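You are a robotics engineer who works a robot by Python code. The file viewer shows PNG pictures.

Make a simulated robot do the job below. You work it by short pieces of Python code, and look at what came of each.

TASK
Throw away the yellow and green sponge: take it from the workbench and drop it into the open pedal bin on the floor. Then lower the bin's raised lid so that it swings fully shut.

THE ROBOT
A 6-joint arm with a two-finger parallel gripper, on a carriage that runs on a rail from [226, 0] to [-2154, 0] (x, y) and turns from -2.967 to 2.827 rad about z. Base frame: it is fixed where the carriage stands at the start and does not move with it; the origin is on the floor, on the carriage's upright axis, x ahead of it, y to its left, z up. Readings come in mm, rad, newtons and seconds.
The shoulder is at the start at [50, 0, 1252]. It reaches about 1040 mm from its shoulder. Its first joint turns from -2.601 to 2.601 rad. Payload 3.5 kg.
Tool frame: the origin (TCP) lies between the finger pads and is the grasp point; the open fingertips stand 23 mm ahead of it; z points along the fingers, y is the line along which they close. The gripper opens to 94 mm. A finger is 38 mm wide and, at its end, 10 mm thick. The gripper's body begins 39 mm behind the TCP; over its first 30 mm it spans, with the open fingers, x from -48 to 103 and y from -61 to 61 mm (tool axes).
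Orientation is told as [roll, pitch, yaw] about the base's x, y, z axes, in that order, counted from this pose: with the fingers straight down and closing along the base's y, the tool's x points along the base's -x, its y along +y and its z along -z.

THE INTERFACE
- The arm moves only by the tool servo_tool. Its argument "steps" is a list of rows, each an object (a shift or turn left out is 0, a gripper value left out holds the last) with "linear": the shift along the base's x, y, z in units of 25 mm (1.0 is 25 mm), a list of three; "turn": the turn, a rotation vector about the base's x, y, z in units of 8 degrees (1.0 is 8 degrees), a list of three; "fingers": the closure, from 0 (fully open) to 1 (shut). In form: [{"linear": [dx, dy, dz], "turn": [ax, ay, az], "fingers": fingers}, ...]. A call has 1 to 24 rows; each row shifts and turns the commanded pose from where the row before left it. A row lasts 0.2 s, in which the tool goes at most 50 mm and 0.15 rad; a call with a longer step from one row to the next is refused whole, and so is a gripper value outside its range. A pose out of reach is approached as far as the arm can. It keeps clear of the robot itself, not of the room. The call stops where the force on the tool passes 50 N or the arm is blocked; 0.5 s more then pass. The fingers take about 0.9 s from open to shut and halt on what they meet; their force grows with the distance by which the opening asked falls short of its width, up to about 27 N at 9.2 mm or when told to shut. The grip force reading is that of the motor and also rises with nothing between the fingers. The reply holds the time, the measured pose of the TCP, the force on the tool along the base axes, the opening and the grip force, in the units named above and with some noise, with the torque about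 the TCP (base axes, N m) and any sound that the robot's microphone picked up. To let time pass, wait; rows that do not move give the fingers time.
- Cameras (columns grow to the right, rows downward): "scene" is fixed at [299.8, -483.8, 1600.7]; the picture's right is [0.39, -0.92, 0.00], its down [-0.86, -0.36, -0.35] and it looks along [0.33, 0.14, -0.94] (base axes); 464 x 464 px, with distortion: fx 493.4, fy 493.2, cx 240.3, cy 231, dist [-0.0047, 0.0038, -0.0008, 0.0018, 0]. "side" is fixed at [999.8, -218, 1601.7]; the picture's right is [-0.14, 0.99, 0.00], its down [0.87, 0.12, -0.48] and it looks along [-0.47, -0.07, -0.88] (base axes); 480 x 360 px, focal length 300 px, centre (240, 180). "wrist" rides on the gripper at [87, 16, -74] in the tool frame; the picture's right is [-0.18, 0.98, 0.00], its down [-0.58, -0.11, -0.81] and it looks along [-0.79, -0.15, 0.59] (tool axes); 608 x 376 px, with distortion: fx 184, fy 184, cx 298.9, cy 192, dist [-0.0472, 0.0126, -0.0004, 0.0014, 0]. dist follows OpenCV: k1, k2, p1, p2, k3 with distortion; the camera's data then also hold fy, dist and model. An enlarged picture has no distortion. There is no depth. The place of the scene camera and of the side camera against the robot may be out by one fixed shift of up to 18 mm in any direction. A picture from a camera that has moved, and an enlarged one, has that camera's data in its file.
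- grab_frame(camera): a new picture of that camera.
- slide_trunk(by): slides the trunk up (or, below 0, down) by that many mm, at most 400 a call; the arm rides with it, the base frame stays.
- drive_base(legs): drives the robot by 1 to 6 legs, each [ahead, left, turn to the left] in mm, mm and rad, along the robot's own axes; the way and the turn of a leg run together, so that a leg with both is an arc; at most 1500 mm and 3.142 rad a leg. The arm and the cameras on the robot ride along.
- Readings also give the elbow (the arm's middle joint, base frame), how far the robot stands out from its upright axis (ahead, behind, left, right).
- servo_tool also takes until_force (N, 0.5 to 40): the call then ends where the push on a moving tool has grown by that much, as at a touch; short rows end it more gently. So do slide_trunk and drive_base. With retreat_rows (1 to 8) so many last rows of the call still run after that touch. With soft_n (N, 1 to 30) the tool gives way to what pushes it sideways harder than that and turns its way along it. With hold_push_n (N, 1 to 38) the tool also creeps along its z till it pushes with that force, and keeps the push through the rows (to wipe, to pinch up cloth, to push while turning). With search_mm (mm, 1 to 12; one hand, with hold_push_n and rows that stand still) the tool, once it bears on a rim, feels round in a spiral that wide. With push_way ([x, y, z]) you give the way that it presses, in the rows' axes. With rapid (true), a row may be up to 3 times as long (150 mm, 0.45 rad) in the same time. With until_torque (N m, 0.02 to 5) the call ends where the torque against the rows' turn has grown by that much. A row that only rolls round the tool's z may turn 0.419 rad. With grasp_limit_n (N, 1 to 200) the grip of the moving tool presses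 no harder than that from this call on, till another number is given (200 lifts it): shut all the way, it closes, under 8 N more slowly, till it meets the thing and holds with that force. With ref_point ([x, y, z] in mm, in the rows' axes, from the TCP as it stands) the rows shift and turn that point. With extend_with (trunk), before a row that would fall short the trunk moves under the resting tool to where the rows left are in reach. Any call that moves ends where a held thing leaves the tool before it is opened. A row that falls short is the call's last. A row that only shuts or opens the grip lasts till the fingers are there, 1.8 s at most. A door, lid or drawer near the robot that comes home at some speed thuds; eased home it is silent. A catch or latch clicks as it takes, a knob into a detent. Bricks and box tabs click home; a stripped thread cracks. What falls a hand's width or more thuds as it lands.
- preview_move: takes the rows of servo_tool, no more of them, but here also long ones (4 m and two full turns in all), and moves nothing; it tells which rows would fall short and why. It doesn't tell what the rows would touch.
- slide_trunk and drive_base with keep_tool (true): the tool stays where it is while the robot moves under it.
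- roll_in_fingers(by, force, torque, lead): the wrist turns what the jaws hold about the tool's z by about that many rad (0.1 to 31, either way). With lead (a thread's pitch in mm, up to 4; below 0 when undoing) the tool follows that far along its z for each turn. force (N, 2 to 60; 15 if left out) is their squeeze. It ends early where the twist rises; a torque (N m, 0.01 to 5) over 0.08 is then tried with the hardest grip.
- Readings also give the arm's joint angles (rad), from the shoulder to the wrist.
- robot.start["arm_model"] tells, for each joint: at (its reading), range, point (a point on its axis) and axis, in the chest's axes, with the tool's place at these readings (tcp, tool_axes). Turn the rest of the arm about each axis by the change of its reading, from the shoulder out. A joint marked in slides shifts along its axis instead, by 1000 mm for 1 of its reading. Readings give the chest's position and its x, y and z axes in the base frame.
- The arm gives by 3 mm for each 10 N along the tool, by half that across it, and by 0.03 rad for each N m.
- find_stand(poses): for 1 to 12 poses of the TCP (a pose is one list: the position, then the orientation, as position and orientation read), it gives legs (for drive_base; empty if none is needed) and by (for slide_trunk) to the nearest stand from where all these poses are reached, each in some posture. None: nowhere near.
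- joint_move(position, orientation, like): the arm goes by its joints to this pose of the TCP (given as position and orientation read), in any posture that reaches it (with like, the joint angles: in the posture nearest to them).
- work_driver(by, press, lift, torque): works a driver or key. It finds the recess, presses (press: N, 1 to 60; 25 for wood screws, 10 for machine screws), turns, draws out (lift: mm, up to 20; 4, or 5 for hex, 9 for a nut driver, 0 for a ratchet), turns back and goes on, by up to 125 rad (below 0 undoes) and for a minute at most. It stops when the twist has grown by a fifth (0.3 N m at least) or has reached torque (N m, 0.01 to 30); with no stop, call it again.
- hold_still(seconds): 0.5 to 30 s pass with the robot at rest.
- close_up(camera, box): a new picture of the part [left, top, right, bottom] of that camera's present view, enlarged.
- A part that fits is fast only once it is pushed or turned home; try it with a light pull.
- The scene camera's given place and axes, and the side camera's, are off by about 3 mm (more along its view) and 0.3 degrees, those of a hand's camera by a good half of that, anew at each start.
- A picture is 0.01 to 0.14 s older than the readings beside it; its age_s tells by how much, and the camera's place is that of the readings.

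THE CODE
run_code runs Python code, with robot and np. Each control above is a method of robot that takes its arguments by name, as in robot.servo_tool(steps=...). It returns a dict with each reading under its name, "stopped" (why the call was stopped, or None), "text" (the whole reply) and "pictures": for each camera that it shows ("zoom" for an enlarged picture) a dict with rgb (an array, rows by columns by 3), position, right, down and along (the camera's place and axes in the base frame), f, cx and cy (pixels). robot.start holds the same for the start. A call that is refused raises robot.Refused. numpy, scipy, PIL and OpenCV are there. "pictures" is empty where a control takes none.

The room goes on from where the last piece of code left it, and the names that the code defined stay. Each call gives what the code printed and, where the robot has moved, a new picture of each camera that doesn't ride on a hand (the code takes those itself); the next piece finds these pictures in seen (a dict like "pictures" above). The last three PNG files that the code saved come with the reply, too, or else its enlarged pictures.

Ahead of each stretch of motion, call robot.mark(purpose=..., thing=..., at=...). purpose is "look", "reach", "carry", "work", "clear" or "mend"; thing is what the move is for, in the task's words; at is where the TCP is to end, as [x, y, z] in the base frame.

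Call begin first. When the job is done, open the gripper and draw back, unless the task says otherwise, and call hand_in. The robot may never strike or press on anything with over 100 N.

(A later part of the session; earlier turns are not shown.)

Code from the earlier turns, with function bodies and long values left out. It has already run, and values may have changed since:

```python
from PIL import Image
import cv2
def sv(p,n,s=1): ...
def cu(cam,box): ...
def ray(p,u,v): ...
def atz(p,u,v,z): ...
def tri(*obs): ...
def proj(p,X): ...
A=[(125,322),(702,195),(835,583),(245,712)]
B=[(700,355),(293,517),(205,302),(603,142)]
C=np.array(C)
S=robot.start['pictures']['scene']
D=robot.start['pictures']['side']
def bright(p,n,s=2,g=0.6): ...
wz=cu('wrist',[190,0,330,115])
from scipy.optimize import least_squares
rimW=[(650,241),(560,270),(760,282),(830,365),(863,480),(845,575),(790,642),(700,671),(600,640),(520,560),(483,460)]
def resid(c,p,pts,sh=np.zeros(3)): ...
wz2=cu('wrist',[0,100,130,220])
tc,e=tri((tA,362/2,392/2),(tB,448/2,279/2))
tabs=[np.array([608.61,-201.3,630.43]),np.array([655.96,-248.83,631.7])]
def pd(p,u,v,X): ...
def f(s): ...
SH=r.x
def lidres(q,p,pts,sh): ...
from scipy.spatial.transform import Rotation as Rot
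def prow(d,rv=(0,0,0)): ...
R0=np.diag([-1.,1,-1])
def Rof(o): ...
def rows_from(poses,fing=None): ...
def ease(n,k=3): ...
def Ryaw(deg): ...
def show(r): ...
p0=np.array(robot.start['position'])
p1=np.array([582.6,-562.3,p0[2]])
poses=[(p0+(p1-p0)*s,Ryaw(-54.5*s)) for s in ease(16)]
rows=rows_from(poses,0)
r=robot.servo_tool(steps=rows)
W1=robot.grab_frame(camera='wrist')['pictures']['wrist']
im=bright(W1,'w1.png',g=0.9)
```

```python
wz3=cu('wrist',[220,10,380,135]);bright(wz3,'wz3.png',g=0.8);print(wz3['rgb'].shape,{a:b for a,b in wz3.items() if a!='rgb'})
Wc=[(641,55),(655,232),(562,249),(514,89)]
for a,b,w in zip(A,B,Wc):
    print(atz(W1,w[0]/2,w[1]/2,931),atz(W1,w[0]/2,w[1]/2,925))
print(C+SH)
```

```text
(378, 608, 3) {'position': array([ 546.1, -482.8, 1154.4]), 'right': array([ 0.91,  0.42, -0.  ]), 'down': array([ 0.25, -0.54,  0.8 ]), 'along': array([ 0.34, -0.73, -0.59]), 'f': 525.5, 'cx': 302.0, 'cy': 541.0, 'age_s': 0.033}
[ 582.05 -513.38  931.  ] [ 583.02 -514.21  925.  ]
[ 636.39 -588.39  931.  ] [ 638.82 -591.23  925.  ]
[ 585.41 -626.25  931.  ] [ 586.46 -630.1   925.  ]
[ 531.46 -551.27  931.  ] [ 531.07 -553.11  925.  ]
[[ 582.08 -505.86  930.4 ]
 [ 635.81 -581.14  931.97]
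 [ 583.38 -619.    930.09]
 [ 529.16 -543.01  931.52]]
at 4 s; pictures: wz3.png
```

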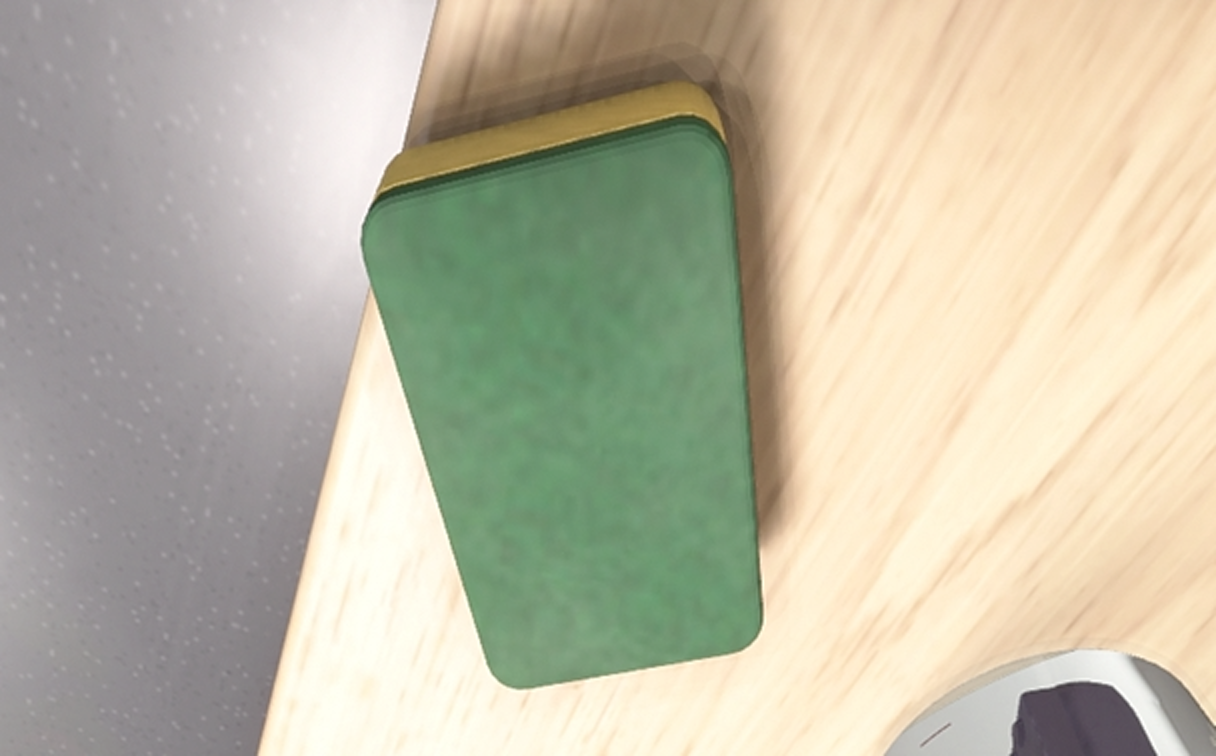

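```python
Wc=[(727,114),(766,646),(497,692),(355,211)]
for z in (925,931,937):
    Q=np.array([atz(wz3,w[0]/2,w[1]/2,z) for w in Wc]);d=(Q[1]-Q[0]+Q[2]-Q[3])
    print(z,Q.mean(0),[round(np.linalg.norm(Q[i]-Q[(i+1)%4]),1) for i in range(4)],np.degrees(np.arctan2(d[1],d[0])))
print(tri((wz3,727/2,114/2),(wz2,107/2,412/2)),tri((wz3,766/2,646/2),(wz2,178/2,563/2)))
def f2(s):
    r=list(f(s))
    for w,c in zip(Wc,C): r+=list(1.5*pd(wz3,w[0],w[1],c+s))
    return np.array(r)
r=least_squares(f2,[0,0,0.]);print(r.x,r.fun.round(1),C.mean(0)+r.x,tc+r.x)
```

```text
925 [ 584.3  -572.22  925.  ] [np.float64(95.4), np.float64(65.4), np.float64(94.8), np.float64(64.5)] -54.42394408477588
931 [ 583.3  -569.88  931.  ] [np.float64(92.9), np.float64(63.7), np.float64(92.3), np.float64(62.8)] -54.42394408477585
937 [ 582.3  -567.54  937.  ] [np.float64(90.4), np.float64(62.0), np.float64(89.9), np.float64(61.1)] -54.42394408477585
(array([ 583.6 , -513.9 ,  927.63]), [1.4, 1.4]) (array([ 638.33, -589.01,  930.76]), [2.0, 2.0])
[-6.78 -3.44 -9.93] [-3.2 -0.5 -0.1 -1.4 -0.7  0.9 -2.8 -0.6 -0.7  1.4 -3.9  2.2  2.3 -6.6
  4.4  1.8  0.5  2.   1.7  1.6  0.9 -0.4 -1.7 -3.  -2.5 -1.3  0.   1.9
  0.7 -0.1  2.1  0.9 -0.1  1.   0.7  0.3  1.8  0.8  0.3  1.9  0.4  1.5
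  4.4 -0.4  1.4  3.3 -1.  -0.4  3.1 -2.1 -1.9  3.8 -1. ] [ 583.28 -567.17  930.76] [ 535.56 -432.73  897.58]
at 4 s; pictures: none, as the robot has not moved
```

```python
robot.mark(purpose='reach',thing='yellow and green sponge',at=[583.5,-569.5,928])
r=robot.slide_trunk(by=-151);show(r)
if r['stopped'] is None:
    p=np.array(r['position']);d=np.array([583.5,-569.5,p[2]])-p
    rows=[{'linear':list(d/25/2),'fingers':0.08},{'linear':list(d/25/2),'fingers':0.2},{'fingers':1.0}]
    r=robot.servo_tool(steps=rows,grasp_limit_n=10);show(r)
W2=robot.grab_frame(camera='wrist')['pictures']['wrist'];bright(W2,'w2.png',g=0.9)
```

```text
time: 5.6
position: [582.3, -562.3, 926.7]
orientation: [-0.002, 0.002, -0.947]
wrist_force: [0.2, -0.3, 0.3]
ft_torque: [0.01, -0.03, 0.0]
width: 94.0
gripper_force: 0.1
joint angles: [0.812, 0.0, 0.192, 0.183, -0.002, -1.574, 0.136]
elbow: [513.9, -492.2, 1098.9]
trunk travel left (down, up): [-626.0, 344.0]
robot x, y, heading: [-0.0, 0.6, -0.001]
stands out: [644.0, 2364.0, 234.0, 614.0]
chest position: [-1.2, -0.2, 1100.8]
chest axes: [[1.0, 0.0, 0.0], [0.0, 1.0, 0.0], [0.0, 0.0, 1.0]]
time: 9.8
position: [583.0, -569.6, 928.3]
orientation: [-0.002, 0.002, -0.947]
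wrist_force: [-0.5, -0.6, 0.9]
ft_torque: [0.03, -0.03, 0.02]
width: 53.9
gripper_force: 6.6
joint angles: [0.817, 0.0, 0.195, 0.185, -0.002, -1.574, 0.131]
elbow: [513.2, -498.6, 1102.0]
joints allow a turn about the tool's z of: [2.793, -3.142]
trunk travel left (down, up): [-626.0, 344.0]
robot x, y, heading: [-0.0, 0.6, -0.001]
stands out: [639.0, 2364.0, 234.0, 622.0]
chest position: [0.0, 0.2, 1100.4]
chest axes: [[1.0, 0.0, 0.0], [0.0, 1.0, 0.0], [0.0, 0.0, 1.0]]
at 10 s; pictures: scene, side, w2.png
```

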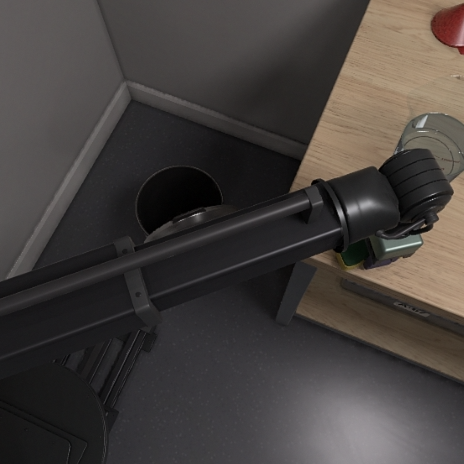

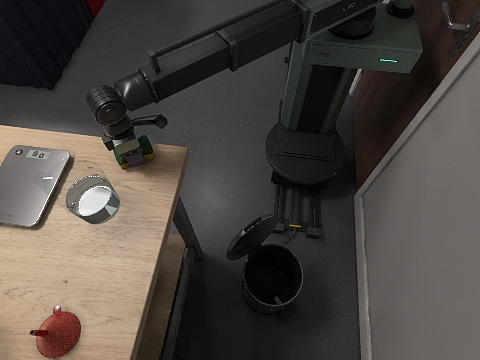

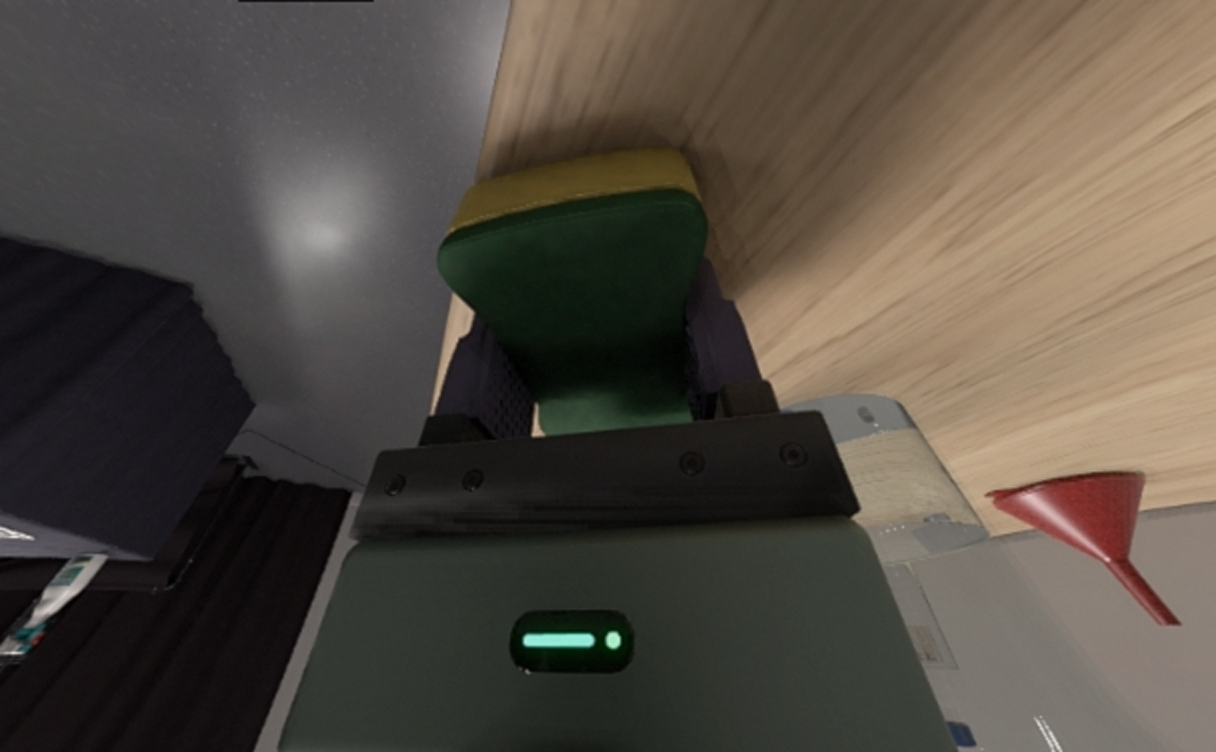

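```python
robot.mark(purpose='carry',thing='yellow and green sponge',at=[737,-107,448])
r=robot.slide_trunk(by=40);print(r['position'],r['width'],r['gripper_force'],r['stopped'])
assert r['stopped'] is None and r['width']>40
p0=np.array(r['position']);p1=np.array([737,-107,p0[2]])
poses=[(p0+(p1-p0)*s,Ryaw(-54.5+9.5*s)) for s in ease(15)]
r=robot.servo_tool(steps=rows_from(poses));print(r['position'],r['width'],r['gripper_force'],r['stopped'])
assert r['stopped'] is None and r['width']>40
r=robot.slide_trunk(by=-300);show(r)
W3=robot.grab_frame(camera='wrist')['pictures']['wrist'];im=bright(W3,'w3.png',g=0.6)
t=np.linspace(0,2*np.pi,36)
rimP=np.c_[728.4+118*np.cos(t),-121+118*np.sin(t),356+0*t]
for q in proj(W3,np.r_[rimP,np.array(tabs)+SH])*2: cv2.circle(im,(int(q[0]),int(q[1])),2,(255,0,0),-1)
Image.fromarray(im).save('w3.png')
```

```text
[583.9, -569.4, 968.4] 51.4 7.2 None
[736.6, -107.3, 968.2] 48.2 7.8 None
time: 18.5
position: [737.0, -108.3, 668.9]
orientation: [-0.003, 0.0, -0.787]
wrist_force: [0.2, -0.2, -1.1]
ft_torque: [0.0, -0.01, 0.03]
width: 47.8
gripper_force: 8.3
joint angles: [0.155, 0.0, 0.152, 0.143, -0.002, -1.571, 0.632]
elbow: [641.8, -91.9, 840.8]
trunk travel left (down, up): [-366.0, 604.0]
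robot x, y, heading: [-0.0, 0.6, -0.001]
stands out: [791.0, 2364.0, 234.0, 219.0]
chest position: [-0.3, 0.4, 840.7]
chest axes: [[1.0, 0.0, 0.0], [0.0, 1.0, 0.0], [0.0, 0.0, 1.0]]
at 19 s; pictures: scene, side, w3.png
```

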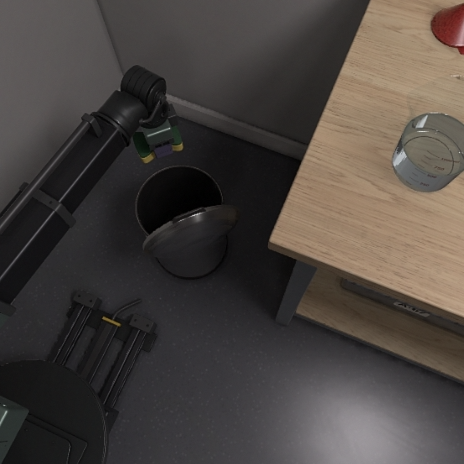

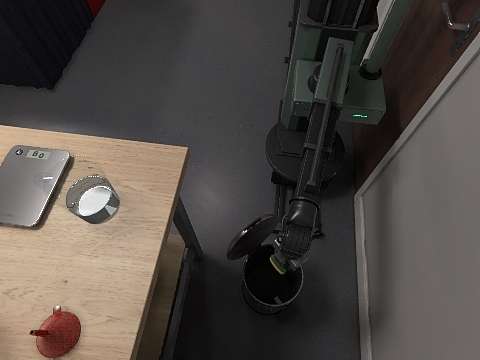

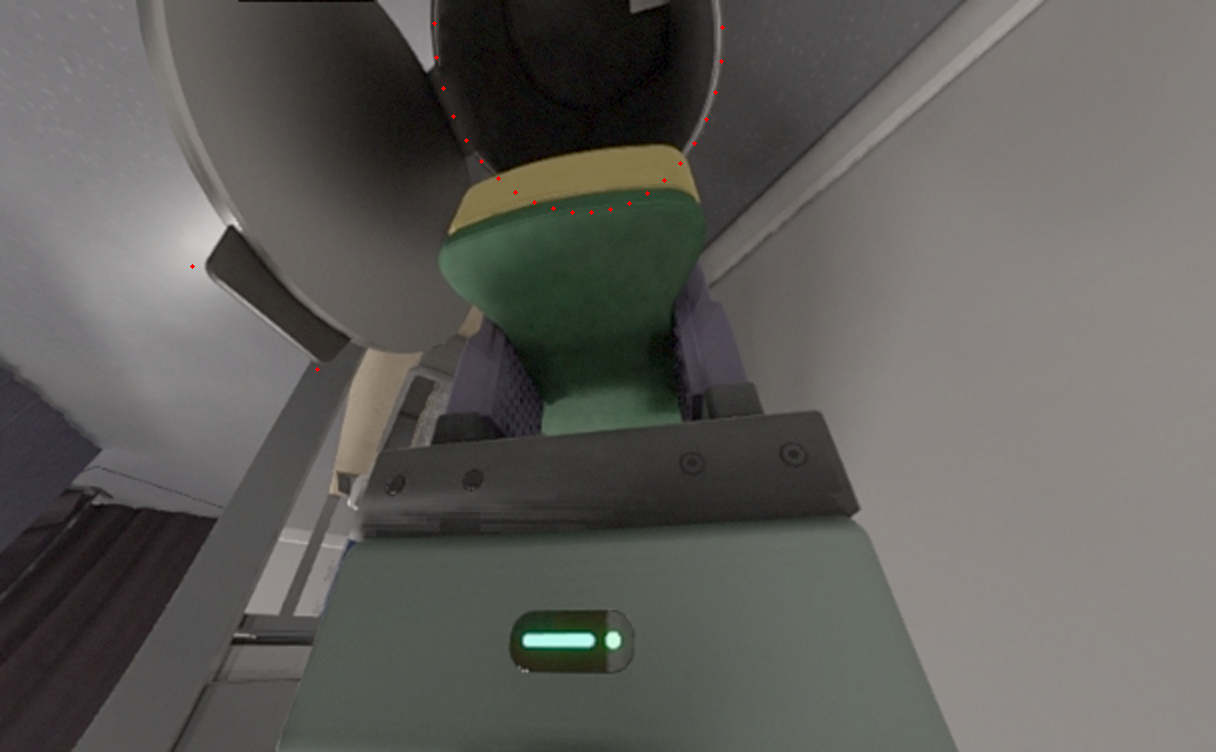

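```python
wz4=cu('wrist',[50,0,380,200]);bright(wz4,'wz4.png',g=0.6)
r=robot.slide_trunk(by=-220);show(r)
assert r['stopped'] is None
W4=robot.grab_frame(camera='wrist')['pictures']['wrist']
robot.mark(purpose='clear',thing='yellow and green sponge',at=r['position'])
r=robot.servo_tool(steps=[{'fingers':0.0}]);show(r)
W5=robot.grab_frame(camera='wrist')['pictures']['wrist'];bright(W5,'w5.png',g=0.6)
bright(cu('side',[205,195,345,320]),'bB2.png')
```

```text
time: 21.6
position: [737.0, -107.6, 447.6]
orientation: [-0.002, 0.0, -0.787]
wrist_force: [0.9, -0.6, 0.1]
ft_torque: [0.01, -0.01, 0.0]
width: 47.8
gripper_force: 8.0
joint angles: [0.155, 0.0, 0.152, 0.143, -0.002, -1.571, 0.632]
elbow: [638.2, -92.6, 620.6]
trunk travel left (down, up): [-146.0, 824.0]
robot x, y, heading: [-0.0, 0.6, -0.001]
stands out: [791.0, 2364.0, 234.0, 218.0]
chest position: [0.5, -0.0, 621.3]
chest axes: [[1.0, 0.0, 0.0], [0.0, 1.0, 0.0], [0.0, 0.0, 1.0]]
time: 22.8
position: [737.0, -107.6, 447.5]
orientation: [-0.002, 0.0, -0.787]
wrist_force: [-1.2, 0.6, -0.4]
mean force: [0.16, -0.03, 0.05]
ft_torque: [0.01, 0.02, -0.01]
width: 93.6
gripper_force: 0.1
joint angles: [0.155, 0.0, 0.152, 0.143, -0.002, -1.571, 0.632]
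elbow: [638.2, -92.6, 620.6]
joints allow a turn about the tool's z of: [2.269, -3.491]
trunk travel left (down, up): [-146.0, 824.0]
robot x, y, heading: [-0.0, 0.6, -0.001]
stands out: [795.0, 2364.0, 234.0, 219.0]
chest position: [0.5, -0.0, 621.2]
chest axes: [[1.0, 0.0, 0.0], [0.0, 1.0, 0.0], [0.0, 0.0, 1.0]]
heard: thud
at 23 s; pictures: scene, side, wz4.png, w5.png, bB2.png
```

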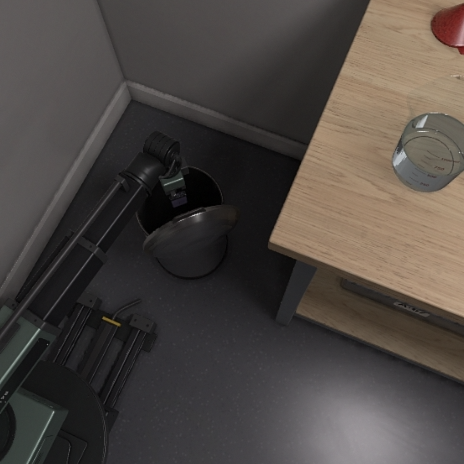

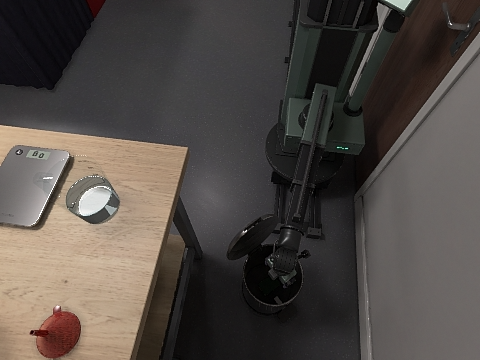

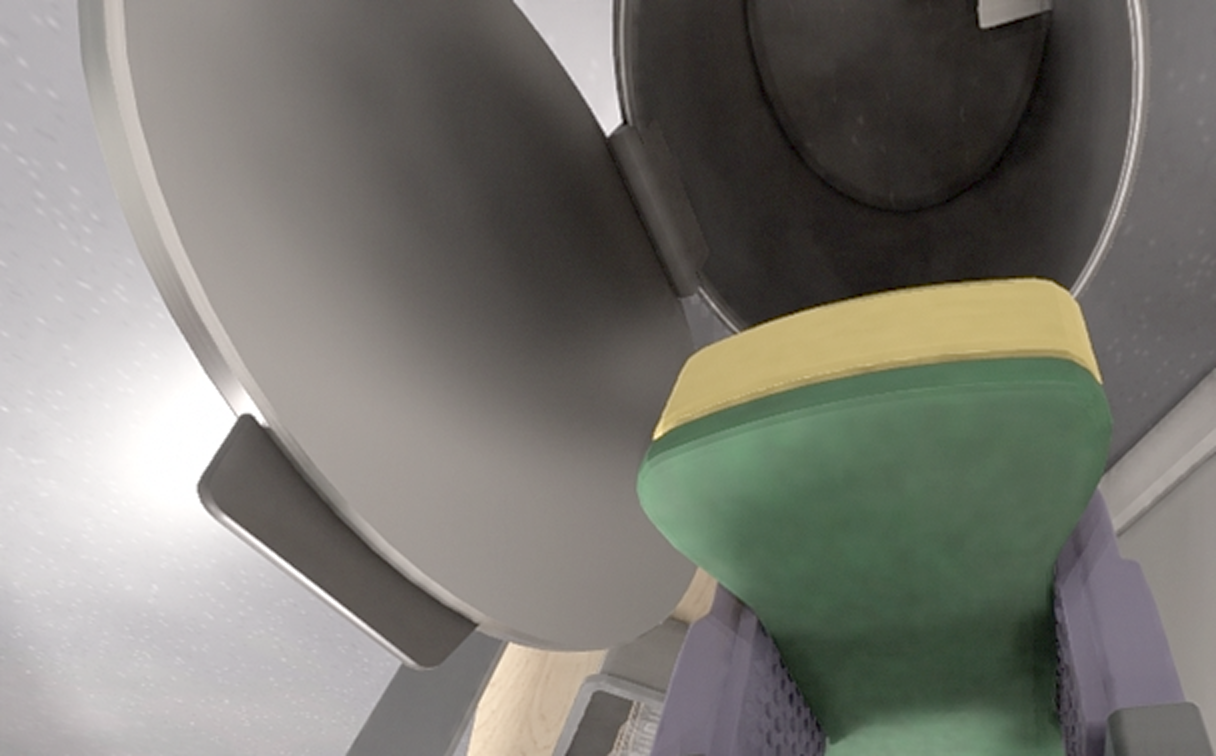

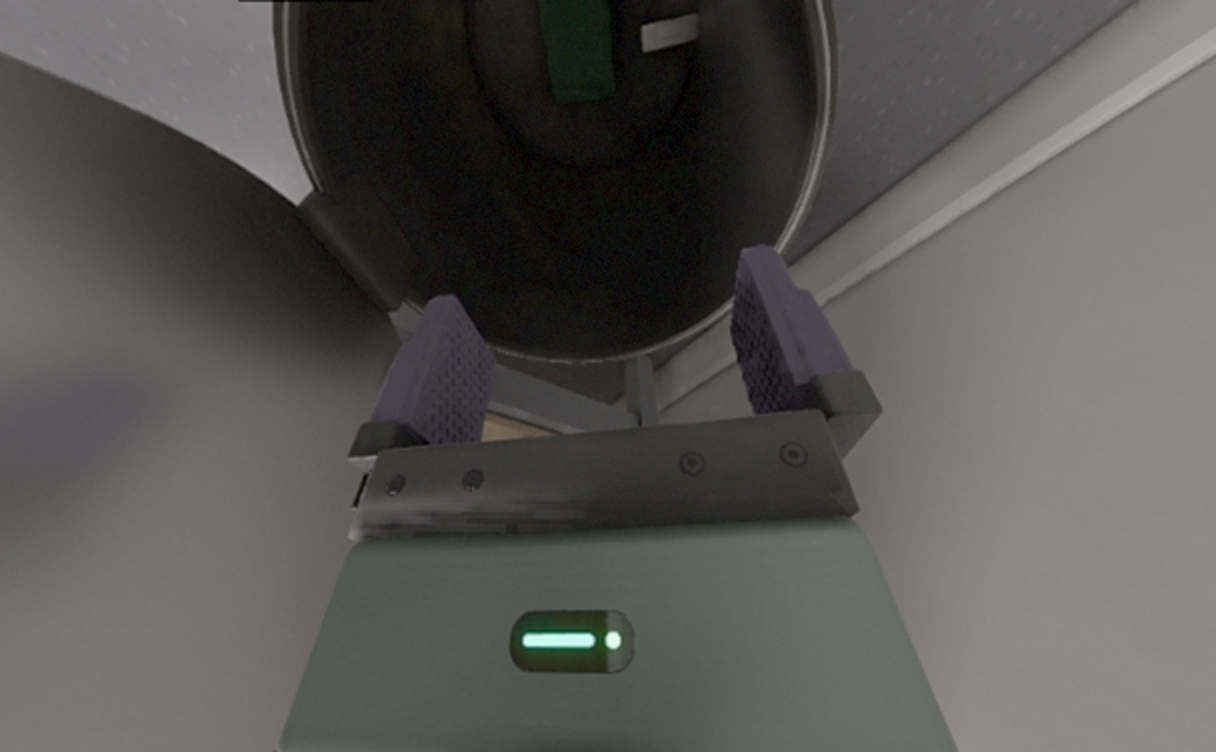

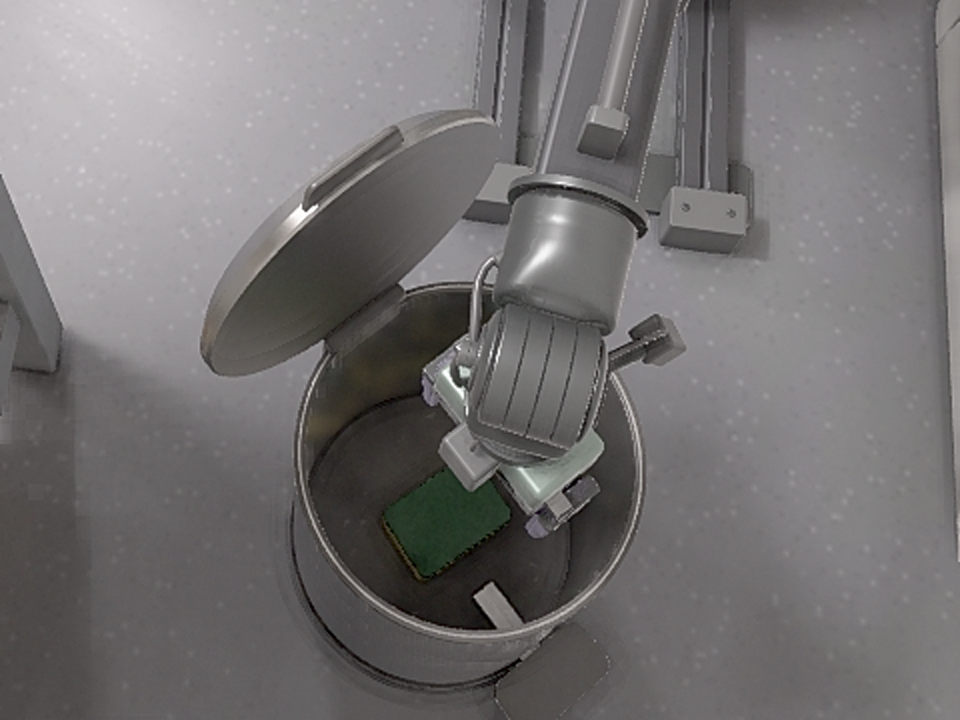

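```python
rim4=[(622,30),(628,100),(710,295),(740,325),(1138,30),(1137,120),(1112,220),(1080,287)]
rim5=[(287,30),(295,110),(318,180),(520,355),(580,360),(650,351),(720,315),(790,235),(820,150),(829,60)]
r=least_squares(lambda c:resid(c,wz,rimW)+resid(c,wz4,rim4)+resid(c,W5,rim5),[728,-120,356,118]);print('rim',r.x,r.fun.round(1));rim=r.x
print('hinge ends',tri((wz4,618/2,128/2),(W5,307/2,198/2),(wz,517/2,280/2)),tri((wz4,688/2,295/2),(W5,395/2,309/2),(wz,472/2,424/2)))
print('tab',tri((wz4,193/2,490/2),(wz,332/2,455/2)),tri((wz4,425/2,674/2),(wz,299/2,590/2)))
# outer edge of the lid's underside
lid4=[(105,20),(115,110),(160,250),(240,395),(500,640),(560,650),(620,643),(670,618),(690,330),(600,122),(560,58),(520,5)]
lid5=[(5,55),(100,90),(200,135),(280,188),(396,335)]
lidW2=[(520,160),(523,205),(505,270),(420,490),(365,607),(335,652),(322,640),(352,470),(398,350),(445,245),(485,180)]
def lidres(q,p,pts,sh):
    c=q[:3];az,el,R=q[3:]
    n=np.array([np.cos(az)*np.cos(el),np.sin(az)*np.cos(el),np.sin(el)])
    out=[]
    a=np.cross(n,[0,0,1.]);a/=np.linalg.norm(a);b=np.cross(n,a)
    t=np.linspace(0,2*np.pi,6000)[:,None]
    X=c-sh+R*(a*np.cos(t)+b*np.sin(t))
    V=X-p['position'];V/=np.linalg.norm(V,axis=1)[:,None]
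    for u,v in pts:
        o,d=ray(p,u/2,v/2);i=np.argmax(V@d);w=X[i]-o
        tg=X[(i+1)%6000]-X[i-1];m=np.cross(tg,d);m/=np.linalg.norm(m);out.append(w@m)
    return out
r=least_squares(lambda q:lidres(q,wz4,lid4,0*SH)+lidres(q,W5,lid5,0*SH)+lidres(q,wz,lidW2,0*SH),[634,-213,477,0.78,0.06,122],x_scale=[10,10,10,.1,.1,10]);print(r.x,np.degrees(r.x[3:5]),r.fun.round(1));lid=r.x
print('wall',atz(S,60,190,100)+SH,atz(S,10,275,100)+SH,atz(D,358,200,100)+SH,atz(D,370,350,100)+SH)
print('far wall',atz(S,200,107,100)+SH,atz(S,290,142,100)+SH)
```

```text
rim [ 728.74 -122.08  345.95  118.69] [ 0.9 -0.3  0.  -0.6  0.7  1.5  1.2  0.9 -0.8 -0.   1.   1.3  0.8 -0.4
 -1.8 -1.3 -1.  -1.2  0.1 -0.7 -0.4 -0.3  0.6 -1.2  1.4  0.8  0.1 -1.
 -0.2]
hinge ends (array([ 617.8 , -182.41,  347.64]), [2.0, 4.2, 6.1]) (array([ 670.79, -230.91,  355.95]), [1.4, 0.8, 0.7])
tab (array([ 601.49, -202.34,  616.69]), [0.8, 0.8]) (array([ 648.48, -246.59,  618.29]), [2.1, 2.1])
[ 635.17 -216.99  474.25    0.78    0.06  125.53] [44.88  3.36] [-0.8  0.1  1.   1.3  2.5 -0.3 -2.1  0.5  1.4  0.9  0.8  0.4 -2.1 -0.7
  1.1  1.3  0.2 -1.8  0.9 -0.5 -3.1 -1.1  0.6 -3.4  0.3 -0.1  0.2 -0.6]
wall [715.68 351.64  90.3 ] [396.51 348.61  90.3 ] [215.18 329.56  90.3 ] [937.3  347.13  90.3 ]
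far wall [1196.86   52.53   90.3 ] [1186.24 -296.5    90.3 ]
at 23 s; pictures: none, as the robot has not moved
```

```python
U=np.array([1,1,0])/np.sqrt(2);Hh=np.array([1,-1,0])/np.sqrt(2);Z=np.array([0,0,1.])
O=np.array([640.2,-211.8,351.])
def rr(th): t=np.radians(th);return np.cos(t)*U+np.sin(t)*Z
def nn(th): t=np.radians(th);return -np.sin(t)*U+np.cos(t)*Z
def box(x,y,z,st=4):
    g=np.meshgrid(*[np.linspace(a,b,max(2,int((b-a)/st)+1)) for a,b in (x,y,z)]);return np.stack([k.ravel() for k in g],1)
def hand(w):
    h=w/2
    fp=np.r_[box((-19,19),(h,h+10),(3,23),2.5),box((-19,19),(h,h+15),(-25,3),3),box((-22,22),(h,h+23),(-45,-25))]
    body=np.r_[box((-50,30),(-61,61),(-110,-39),8),box((20,108),(-5,37),(-105,-55),8),box((-55,55),(-55,55),(-225,-110),12)]
    return fp,fp*[1,-1,1],body
def lid_d(X,th):
    v=X-O;rho=v@rr(th)-124;eta=v@Hh;nu=v@nn(th);rad=np.hypot(rho,eta)
    top=14+16*(1-np.minimum(rad/124,1)**2)
    a=rad-124;b=np.maximum(-nu,nu-top)
    d=np.where((a<0)&(b<0),np.maximum(a,b),np.hypot(np.maximum(a,0),np.maximum(b,0)))
    q=np.maximum(np.abs(np.c_[rho-130,eta,nu-5])-[15,35,5],0)
    return min(d.min(),np.linalg.norm(q,axis=1).min() if d.min()>0 else 0)
def bin_d(X):
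    rad=np.hypot(X[:,0]-728.7,X[:,1]+122);return np.hypot(np.maximum(np.abs(rad-118)-3,0),np.maximum(X[:,2]-353,0)).min()
def clear(p,R,w,th):
    Xs=[p+k@R.T for k in hand(w)]
    return [round(float(lid_d(X,th)),1) for X in Xs],[round(float(bin_d(X)),1) for X in Xs]
def Rax(ax,deg): return Rot.from_rotvec(np.array(ax)*np.radians(deg)).as_matrix()
def Rtool(yaw,pitchdown,roll):
    # level tool along yaw, camera underneath; then pitched down and rolled about its own z
    d=np.array([np.cos(np.radians(yaw)),np.sin(np.radians(yaw)),0]);y=np.cross(Z,d)
    R=np.c_[-Z,y,d]
    return Rax(y,pitchdown)@R@Rax([0,0,1],roll)
print(Rtool(-45,90,0)-Ryaw(-45))
TH0=93.4;RHO=140
pf=O+RHO*rr(TH0)-119*Hh+6*nn(TH0);Rf=Rtool(-62,0,3.4);print('fork',pf,pf-172*Rf[:,2],Rf[:,0],-rr(TH0),clear(pf,Rf,54,TH0))
cur=robot.hold_still if False else None
p0=np.array([737.0,-107.6,447.5]);w0=p0+[0,0,172];w1=pf-172*Rf[:,2];w1[2]=w0[2]
poses=[]
for s in ease(17,2):
    k=np.clip((s-0.4)/0.6,0,1);k=k*k*(3-2*k)
    R=Rtool(-45-17*k,90*(1-s),3.4*s);w=w0+(w1-w0)*s+35*np.sin(np.pi*s)*U
    poses.append((w+172*R[:,2],R))
for p,R in poses: print(p,np.hypot(*(p-172*R[:,2]-[50,0,0])[:2]).round(),clear(p,R,70,TH0))
rows1=rows_from(poses,1-54/94)
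print(robot.preview_move(steps=rows1)['text'])
```

```text
[[-0.  0.  0.]
 [ 0.  0. -0.]
 [-0.  0.  0.]]
fork [ 545.95 -137.76  490.4 ] [465.2   14.11 490.4 ] [ 0.05  0.03 -1.  ] [ 0.04  0.04 -1.  ] ([13.1, 17.9, 32.2], [122.0, 141.4, 65.6])
[ 737.  -107.6  447.5] 695.0 ([181.2, 91.2, 89.0], [87.0, 105.7, 135.9])
[ 736.93 -107.41  447.6 ] 690.0 ([181.3, 91.3, 89.1], [86.7, 105.6, 135.9])
[ 736.74 -107.05  448.44] 681.0 ([181.4, 91.4, 89.2], [86.6, 106.0, 134.2])
[ 736.11 -106.59  451.26] 666.0 ([181.4, 91.4, 89.1], [88.0, 107.5, 129.6])
[ 734.77 -106.3   455.92] 651.0 ([181.0, 90.8, 88.6], [91.5, 110.0, 122.0])
[ 732.38 -106.22  462.37] 635.0 ([179.7, 89.5, 87.2], [97.2, 113.1, 116.0])
[ 728.64 -106.41  470.54] 620.0 ([177.5, 87.1, 84.7], [105.1, 117.0, 111.7])
[ 723.3  -106.87  480.35] 603.0 ([174.0, 83.4, 81.0], [115.3, 121.7, 109.1])
[ 715.32 -108.4   491.68] 585.0 ([168.1, 77.6, 75.3], [128.3, 127.0, 108.3])
[ 703.59 -111.78  504.41] 567.0 ([157.6, 68.0, 65.6], [144.5, 132.9, 109.3])
[ 688.  -116.7  518.4] 548.0 ([142.8, 54.8, 52.3], [162.6, 140.8, 112.1])
[ 668.76 -122.55  533.5 ] 527.0 ([124.5, 38.9, 37.1], [176.7, 152.2, 116.7])
[ 646.4  -128.53  549.54] 506.0 ([104.0, 21.7, 23.7], [185.0, 168.1, 123.1])
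[ 621.78 -133.79  566.35] 484.0 ([82.6, 4.8, 23.1], [195.5, 187.1, 131.3])
[ 596.   -137.54  583.74] 462.0 ([62.1, -8.0, 38.3], [210.3, 209.4, 141.9])
[ 570.3  -139.07  601.52] 439.0 ([44.3, 17.2, 51.4], [229.2, 234.4, 155.1])
[ 553.85 -138.55  613.5 ] 423.0 ([38.8, 38.0, 51.0], [243.1, 251.8, 165.4])
[ 545.95 -137.76  619.5 ] 415.0 ([40.7, 48.1, 52.5], [249.3, 260.5, 170.8])
every row is in reach
at 23 s; pictures: scene, side
```

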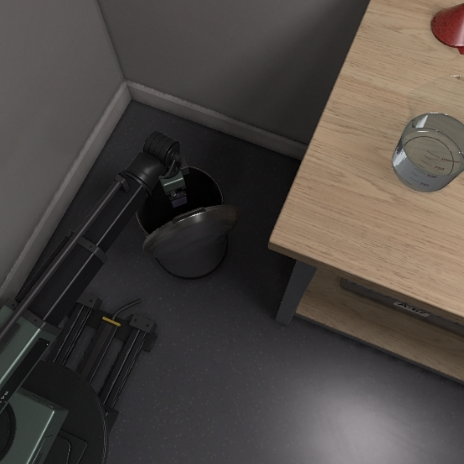

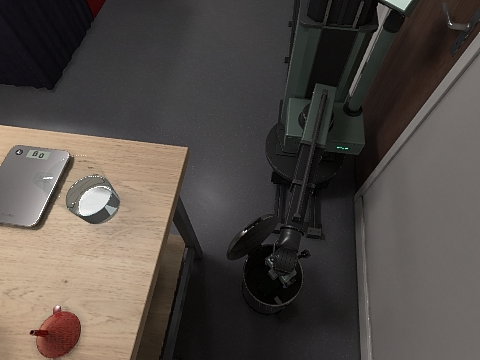

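```python
n=18
sw=ease(n,3); sp=np.r_[ease(14,2),np.ones(n-14)]; sy=np.r_[np.zeros(9),ease(n-9,2)]
poses=[]
for s,b,k in zip(sw,sp,sy):
    R=Rtool(-45-17*k,90*(1-b),3.4*b);w=w0+(w1-w0)*s+30*np.sin(np.pi*s)*U
    poses.append((w+172*R[:,2],R))
for p,R in poses: print(p,np.hypot(*(p-172*R[:,2]-[50,0,0])[:2]).round(),clear(p,R,70,TH0))
rows1=rows_from(poses,1-54/94)
print(max(np.linalg.norm(r['turn'])*8 for r in rows1),max(np.linalg.norm(r['linear'])*25 for r in rows1))
print(robot.preview_move(steps=rows1)['text'])
def arc(th,H):
    s=(TH0-th)/(TH0-THE)
    nu=6+14*s; eta=-119-7*s
    p=O+RHO*rr(th)+eta*Hh+nu*nn(th)
    al=np.degrees(np.arcsin((H-p[2])/172))
    k=min(1,s*1.3);yaw=-62+17*k
    R=Rtool(yaw,al,0)
    # roll so that the fingers' width lies in the lid's plane
    y=nn(th)*-1;y=y-R[:,2]*(y@R[:,2]);y/=np.linalg.norm(y)
    return p,np.c_[np.cross(y,R[:,2]),y,R[:,2]]
THE=12
for th in np.linspace(TH0,THE,12):
    p,R=arc(th,pf[2])
    # lid angle at which it rests on the lower finger
    ths=np.arange(th-15,th+15,0.5);ok=[t for t in ths if min(clear(p,R,54,t)[0])>0]
    print(round(th,1),p,R[:,2],np.hypot(*(p-172*R[:,2]-[50,0,0])[:2]).round(),(ok[0],ok[-1]) if ok else None,clear(p,R,54,th))
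```

```text
[ 737.  -107.6  447.5] 695.0 ([181.2, 91.2, 89.0], [87.0, 105.7, 135.9])
[ 738.89 -109.77  447.66] 692.0 ([181.0, 91.0, 88.8], [87.4, 106.8, 136.0])
[ 742.6  -114.07  448.97] 684.0 ([180.6, 90.6, 88.4], [88.6, 107.0, 134.8])
[ 747.85 -120.35  453.36] 672.0 ([180.1, 90.0, 87.8], [91.7, 107.0, 125.6])
[ 748.85 -123.25  460.59] 657.0 ([179.2, 89.0, 86.7], [97.1, 112.7, 117.2])
[ 748.59 -125.82  470.54] 641.0 ([177.9, 87.4, 85.1], [105.3, 118.7, 111.5])
[ 746.66 -127.97  483.04] 625.0 ([175.8, 85.1, 82.7], [116.7, 125.2, 108.5])
[ 742.72 -129.6   497.88] 608.0 ([172.9, 81.9, 79.4], [131.4, 134.8, 108.4])
[ 736.46 -130.6   514.79] 591.0 ([168.9, 77.6, 75.1], [149.4, 147.5, 110.8])
[ 727.64 -130.86  533.5 ] 573.0 ([163.8, 72.2, 69.5], [170.4, 163.1, 115.9])
[ 714.49 -131.82  553.68] 554.0 ([155.0, 63.7, 61.2], [195.1, 180.4, 123.2])
[ 696.63 -133.49  574.98] 534.0 ([142.0, 51.8, 49.7], [219.7, 199.5, 132.7])
[ 673.84 -135.6   597.05] 514.0 ([124.7, 36.7, 35.1], [233.7, 220.7, 144.3])
[ 647.93 -136.03  612.  ] 493.0 ([106.1, 24.6, 26.0], [242.2, 235.8, 153.4])
[ 620.46 -135.97  619.5 ] 471.0 ([86.2, 12.0, 36.8], [246.6, 244.3, 159.7])
[ 592.25 -135.99  619.5 ] 449.0 ([66.2, 19.5, 47.1], [246.6, 248.7, 162.2])
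[ 569.22 -136.97  619.5 ] 432.0 ([51.0, 30.6, 45.1], [247.6, 253.5, 165.4])
[ 553.73 -137.52  619.5 ] 421.0 ([43.2, 41.8, 49.1], [248.7, 258.0, 168.8])
[ 545.95 -137.76  619.5 ] 415.0 ([40.7, 48.1, 52.5], [249.3, 260.5, 170.8])
7.904957914331912 31.79481898660735
every row is in reach
93.4 [ 545.95 -137.76  490.4 ] [ 0.47 -0.88  0.  ] 415.0 (np.float64(88.9), np.float64(100.4)) ([13.1, 17.8, 32.2], [122.1, 141.3, 65.5])
86.0 [ 557.38 -125.43  491.17] [ 0.5  -0.87  0.  ] 422.0 (np.float64(81.5), np.float64(93.5)) ([12.9, 19.5, 33.2], [115.8, 138.5, 67.7])
78.6 [ 568.8  -113.11  489.93] [ 0.53 -0.85 -0.  ] 429.0 (np.float64(74.10000000000001), np.float64(86.10000000000001)) ([12.7, 21.0, 34.3], [108.2, 135.2, 71.2])
71.2 [ 580.03 -100.97  486.69] [ 0.56 -0.83 -0.02] 436.0 (np.float64(66.7), np.float64(79.2)) ([12.8, 21.6, 35.3], [99.9, 131.1, 75.8])
63.8 [590.92 -89.18 481.51] [ 0.59 -0.81 -0.05] 443.0 (np.float64(59.300000000000004), np.float64(71.80000000000001)) ([13.0, 21.6, 36.4], [91.3, 126.2, 80.8])
56.4 [601.31 -77.9  474.45] [ 0.61 -0.78 -0.09] 449.0 (np.float64(51.900000000000006), np.float64(63.900000000000006)) ([13.5, 21.2, 37.6], [82.1, 120.2, 78.1])
49.0 [611.02 -67.29 465.61] [ 0.64 -0.76 -0.14] 456.0 (np.float64(44.5), np.float64(56.5)) ([13.4, 20.3, 38.9], [70.8, 113.0, 73.0])
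41.6 [619.93 -57.48 455.1 ] [ 0.66 -0.73 -0.21] 462.0 (np.float64(37.1), np.float64(48.6)) ([12.3, 19.0, 39.6], [58.2, 104.6, 69.8])
34.2 [627.9  -48.61 443.08] [ 0.67 -0.69 -0.28] 468.0 (np.float64(30.200000000000003), np.float64(40.2)) ([11.5, 17.2, 40.5], [44.2, 94.5, 68.5])
26.8 [634.8  -40.81 429.7 ] [ 0.66 -0.66 -0.35] 477.0 (np.float64(22.799999999999997), np.float64(32.3)) ([11.0, 15.3, 41.7], [29.7, 83.0, 68.9])
19.4 [640.53 -34.18 415.17] [ 0.64 -0.64 -0.44] 487.0 (np.float64(14.900000000000006), np.float64(23.900000000000006)) ([10.9, 13.1, 43.1], [14.9, 70.2, 69.4])
12.0 [645.   -28.81 399.67] [ 0.6  -0.6  -0.53] 497.0 (np.float64(-3.0), np.float64(15.5)) ([11.4, 10.3, 44.7], [5.1, 56.2, 67.1])
at 23 s; pictures: scene, side
```

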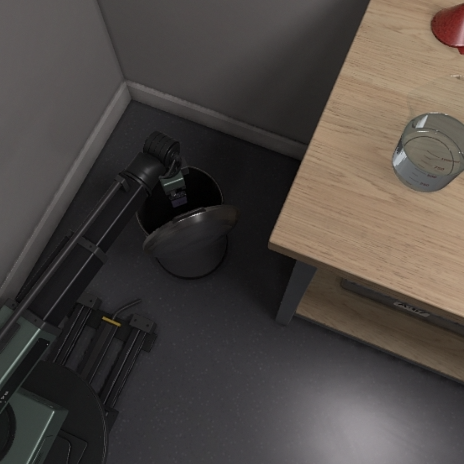

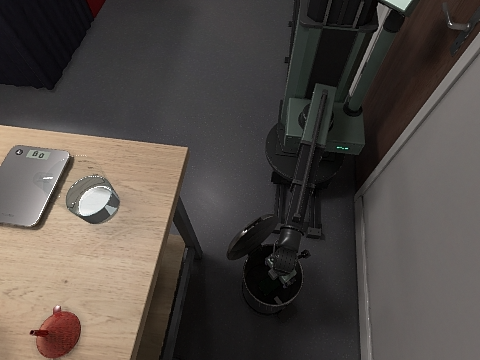

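```python
poses=[]
for s,b,k in zip(sw,sp,sy):
    R=Rtool(-45-17*k,90*(1-b),3.4*b);w=w0+(w1-w0)*s+42*np.sin(np.pi*s**1.5)*U
    poses.append((w+172*R[:,2],R))
cl=[min(clear(p,R,66,TH0)[0]) for p,R in poses];print(cl)
rows1=rows_from(poses,1-54/94)
pv=robot.preview_move(steps=rows1)['text'];print(pv)
assert min(cl)>22 and 'every row' in pv
robot.mark(purpose='reach',thing="bin's raised lid",at=[float(x) for x in pf])
r=robot.servo_tool(steps=rows1);show(r)
print(np.degrees(Rot.from_matrix(Rof(r['orientation'])@Rf.T).as_rotvec()))
W6=robot.grab_frame(camera='wrist')['pictures']['wrist'];im=bright(W6,'w6.png',g=0.6)
t=np.linspace(0,2*np.pi,72)[:,None]
lidP=lambda th:O+124*rr(th)+124*(np.cos(t)*Hh+np.sin(t)*rr(th))
def over(im,p,X,col=(255,0,0)):
    X=X[(X-p['position'])@p['along']>20]
    for q in proj(p,X)*2:
        if abs(q).max()<3000: cv2.circle(im,(int(q[0]),int(q[1])),2,col,-1)
over(im,W6,lidP(TH0));Image.fromarray(im).save('w6.png')
bright(cu('side',[205,170,365,320]),'bB2.png');bright(cu('scene',[60,140,260,340]),'bA2.png')
```

```text
[89.0, 87.5, 85.2, 82.7, 80.6, 79.6, 79.2, 79.0, 78.5, 77.1, 72.7, 64.2, 51.3, 38.9, 24.5, 19.6, 29.2, 39.9, 39.6]
every row is in reach
Traceback (most recent call last):
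  File "code18", line 8, in <module>
    assert min(cl)>22 and 'every row' in pv
           ^^^^^^^^^^^^^^^^^^^^^^^^^^^^^^^^
AssertionError
at 23 s; pictures: scene, side
```

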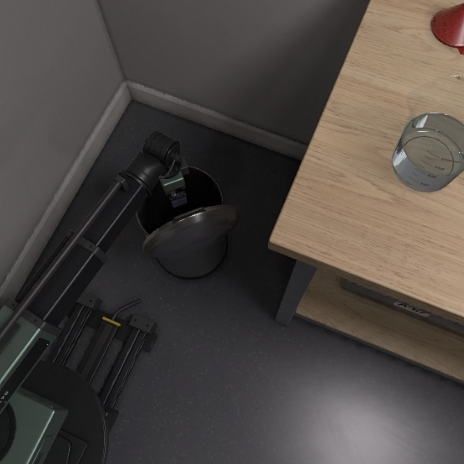

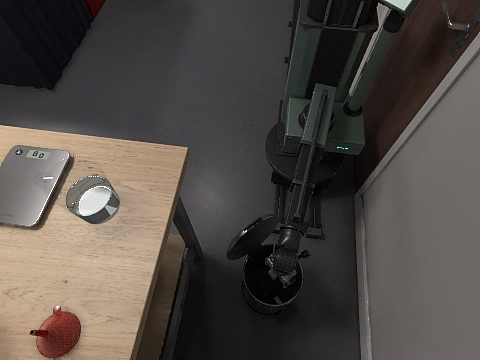

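```python
robot.mark(purpose='reach',thing="bin's raised lid",at=[float(x) for x in pf])
r=robot.servo_tool(steps=rows1);show(r)
print(np.degrees(Rot.from_matrix(Rof(r['orientation'])@Rf.T).as_rotvec()))
W6=robot.grab_frame(camera='wrist')['pictures']['wrist'];im=bright(W6,'w6.png',g=0.6)
t=np.linspace(0,2*np.pi,72)[:,None]
lidP=lambda th:O+124*rr(th)+124*(np.cos(t)*Hh+np.sin(t)*rr(th))
def over(im,p,X,col=(255,0,0)):
    X=X[(X-p['position'])@p['along']>20]
    for q in proj(p,X)*2:
        if abs(q).max()<3000: cv2.circle(im,(int(q[0]),int(q[1])),2,col,-1)
over(im,W6,lidP(TH0));Image.fromarray(im).save('w6.png')
bright(cu('side',[205,170,365,320]),'bB2.png');bright(cu('scene',[60,140,260,340]),'bA2.png')
```

```text
time: 26.8
position: [545.8, -137.2, 620.9]
orientation: [1.599, -1.513, -2.68]
wrist_force: [0.1, 0.1, -0.3]
ft_torque: [0.02, -0.01, -0.02]
width: 53.6
gripper_force: 0.0
joint angles: [-0.033, 0.0, 0.012, 0.003, -1.573, -1.117, 1.632]
elbow: [365.9, 11.0, 621.9]
joints allow a turn about the tool's z of: [1.222, -4.538]
trunk travel left (down, up): [-146.0, 824.0]
robot x, y, heading: [-0.0, 0.6, -0.001]
stands out: [591.0, 2364.0, 234.0, 219.0]
chest position: [0.5, -0.0, 621.2]
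chest axes: [[1.0, 0.0, 0.0], [0.0, 1.0, 0.0], [0.0, 0.0, 1.0]]
[-0.12  0.04  0.06]
at 27 s; pictures: scene, side, w6.png, bB2.png, bA2.png
```

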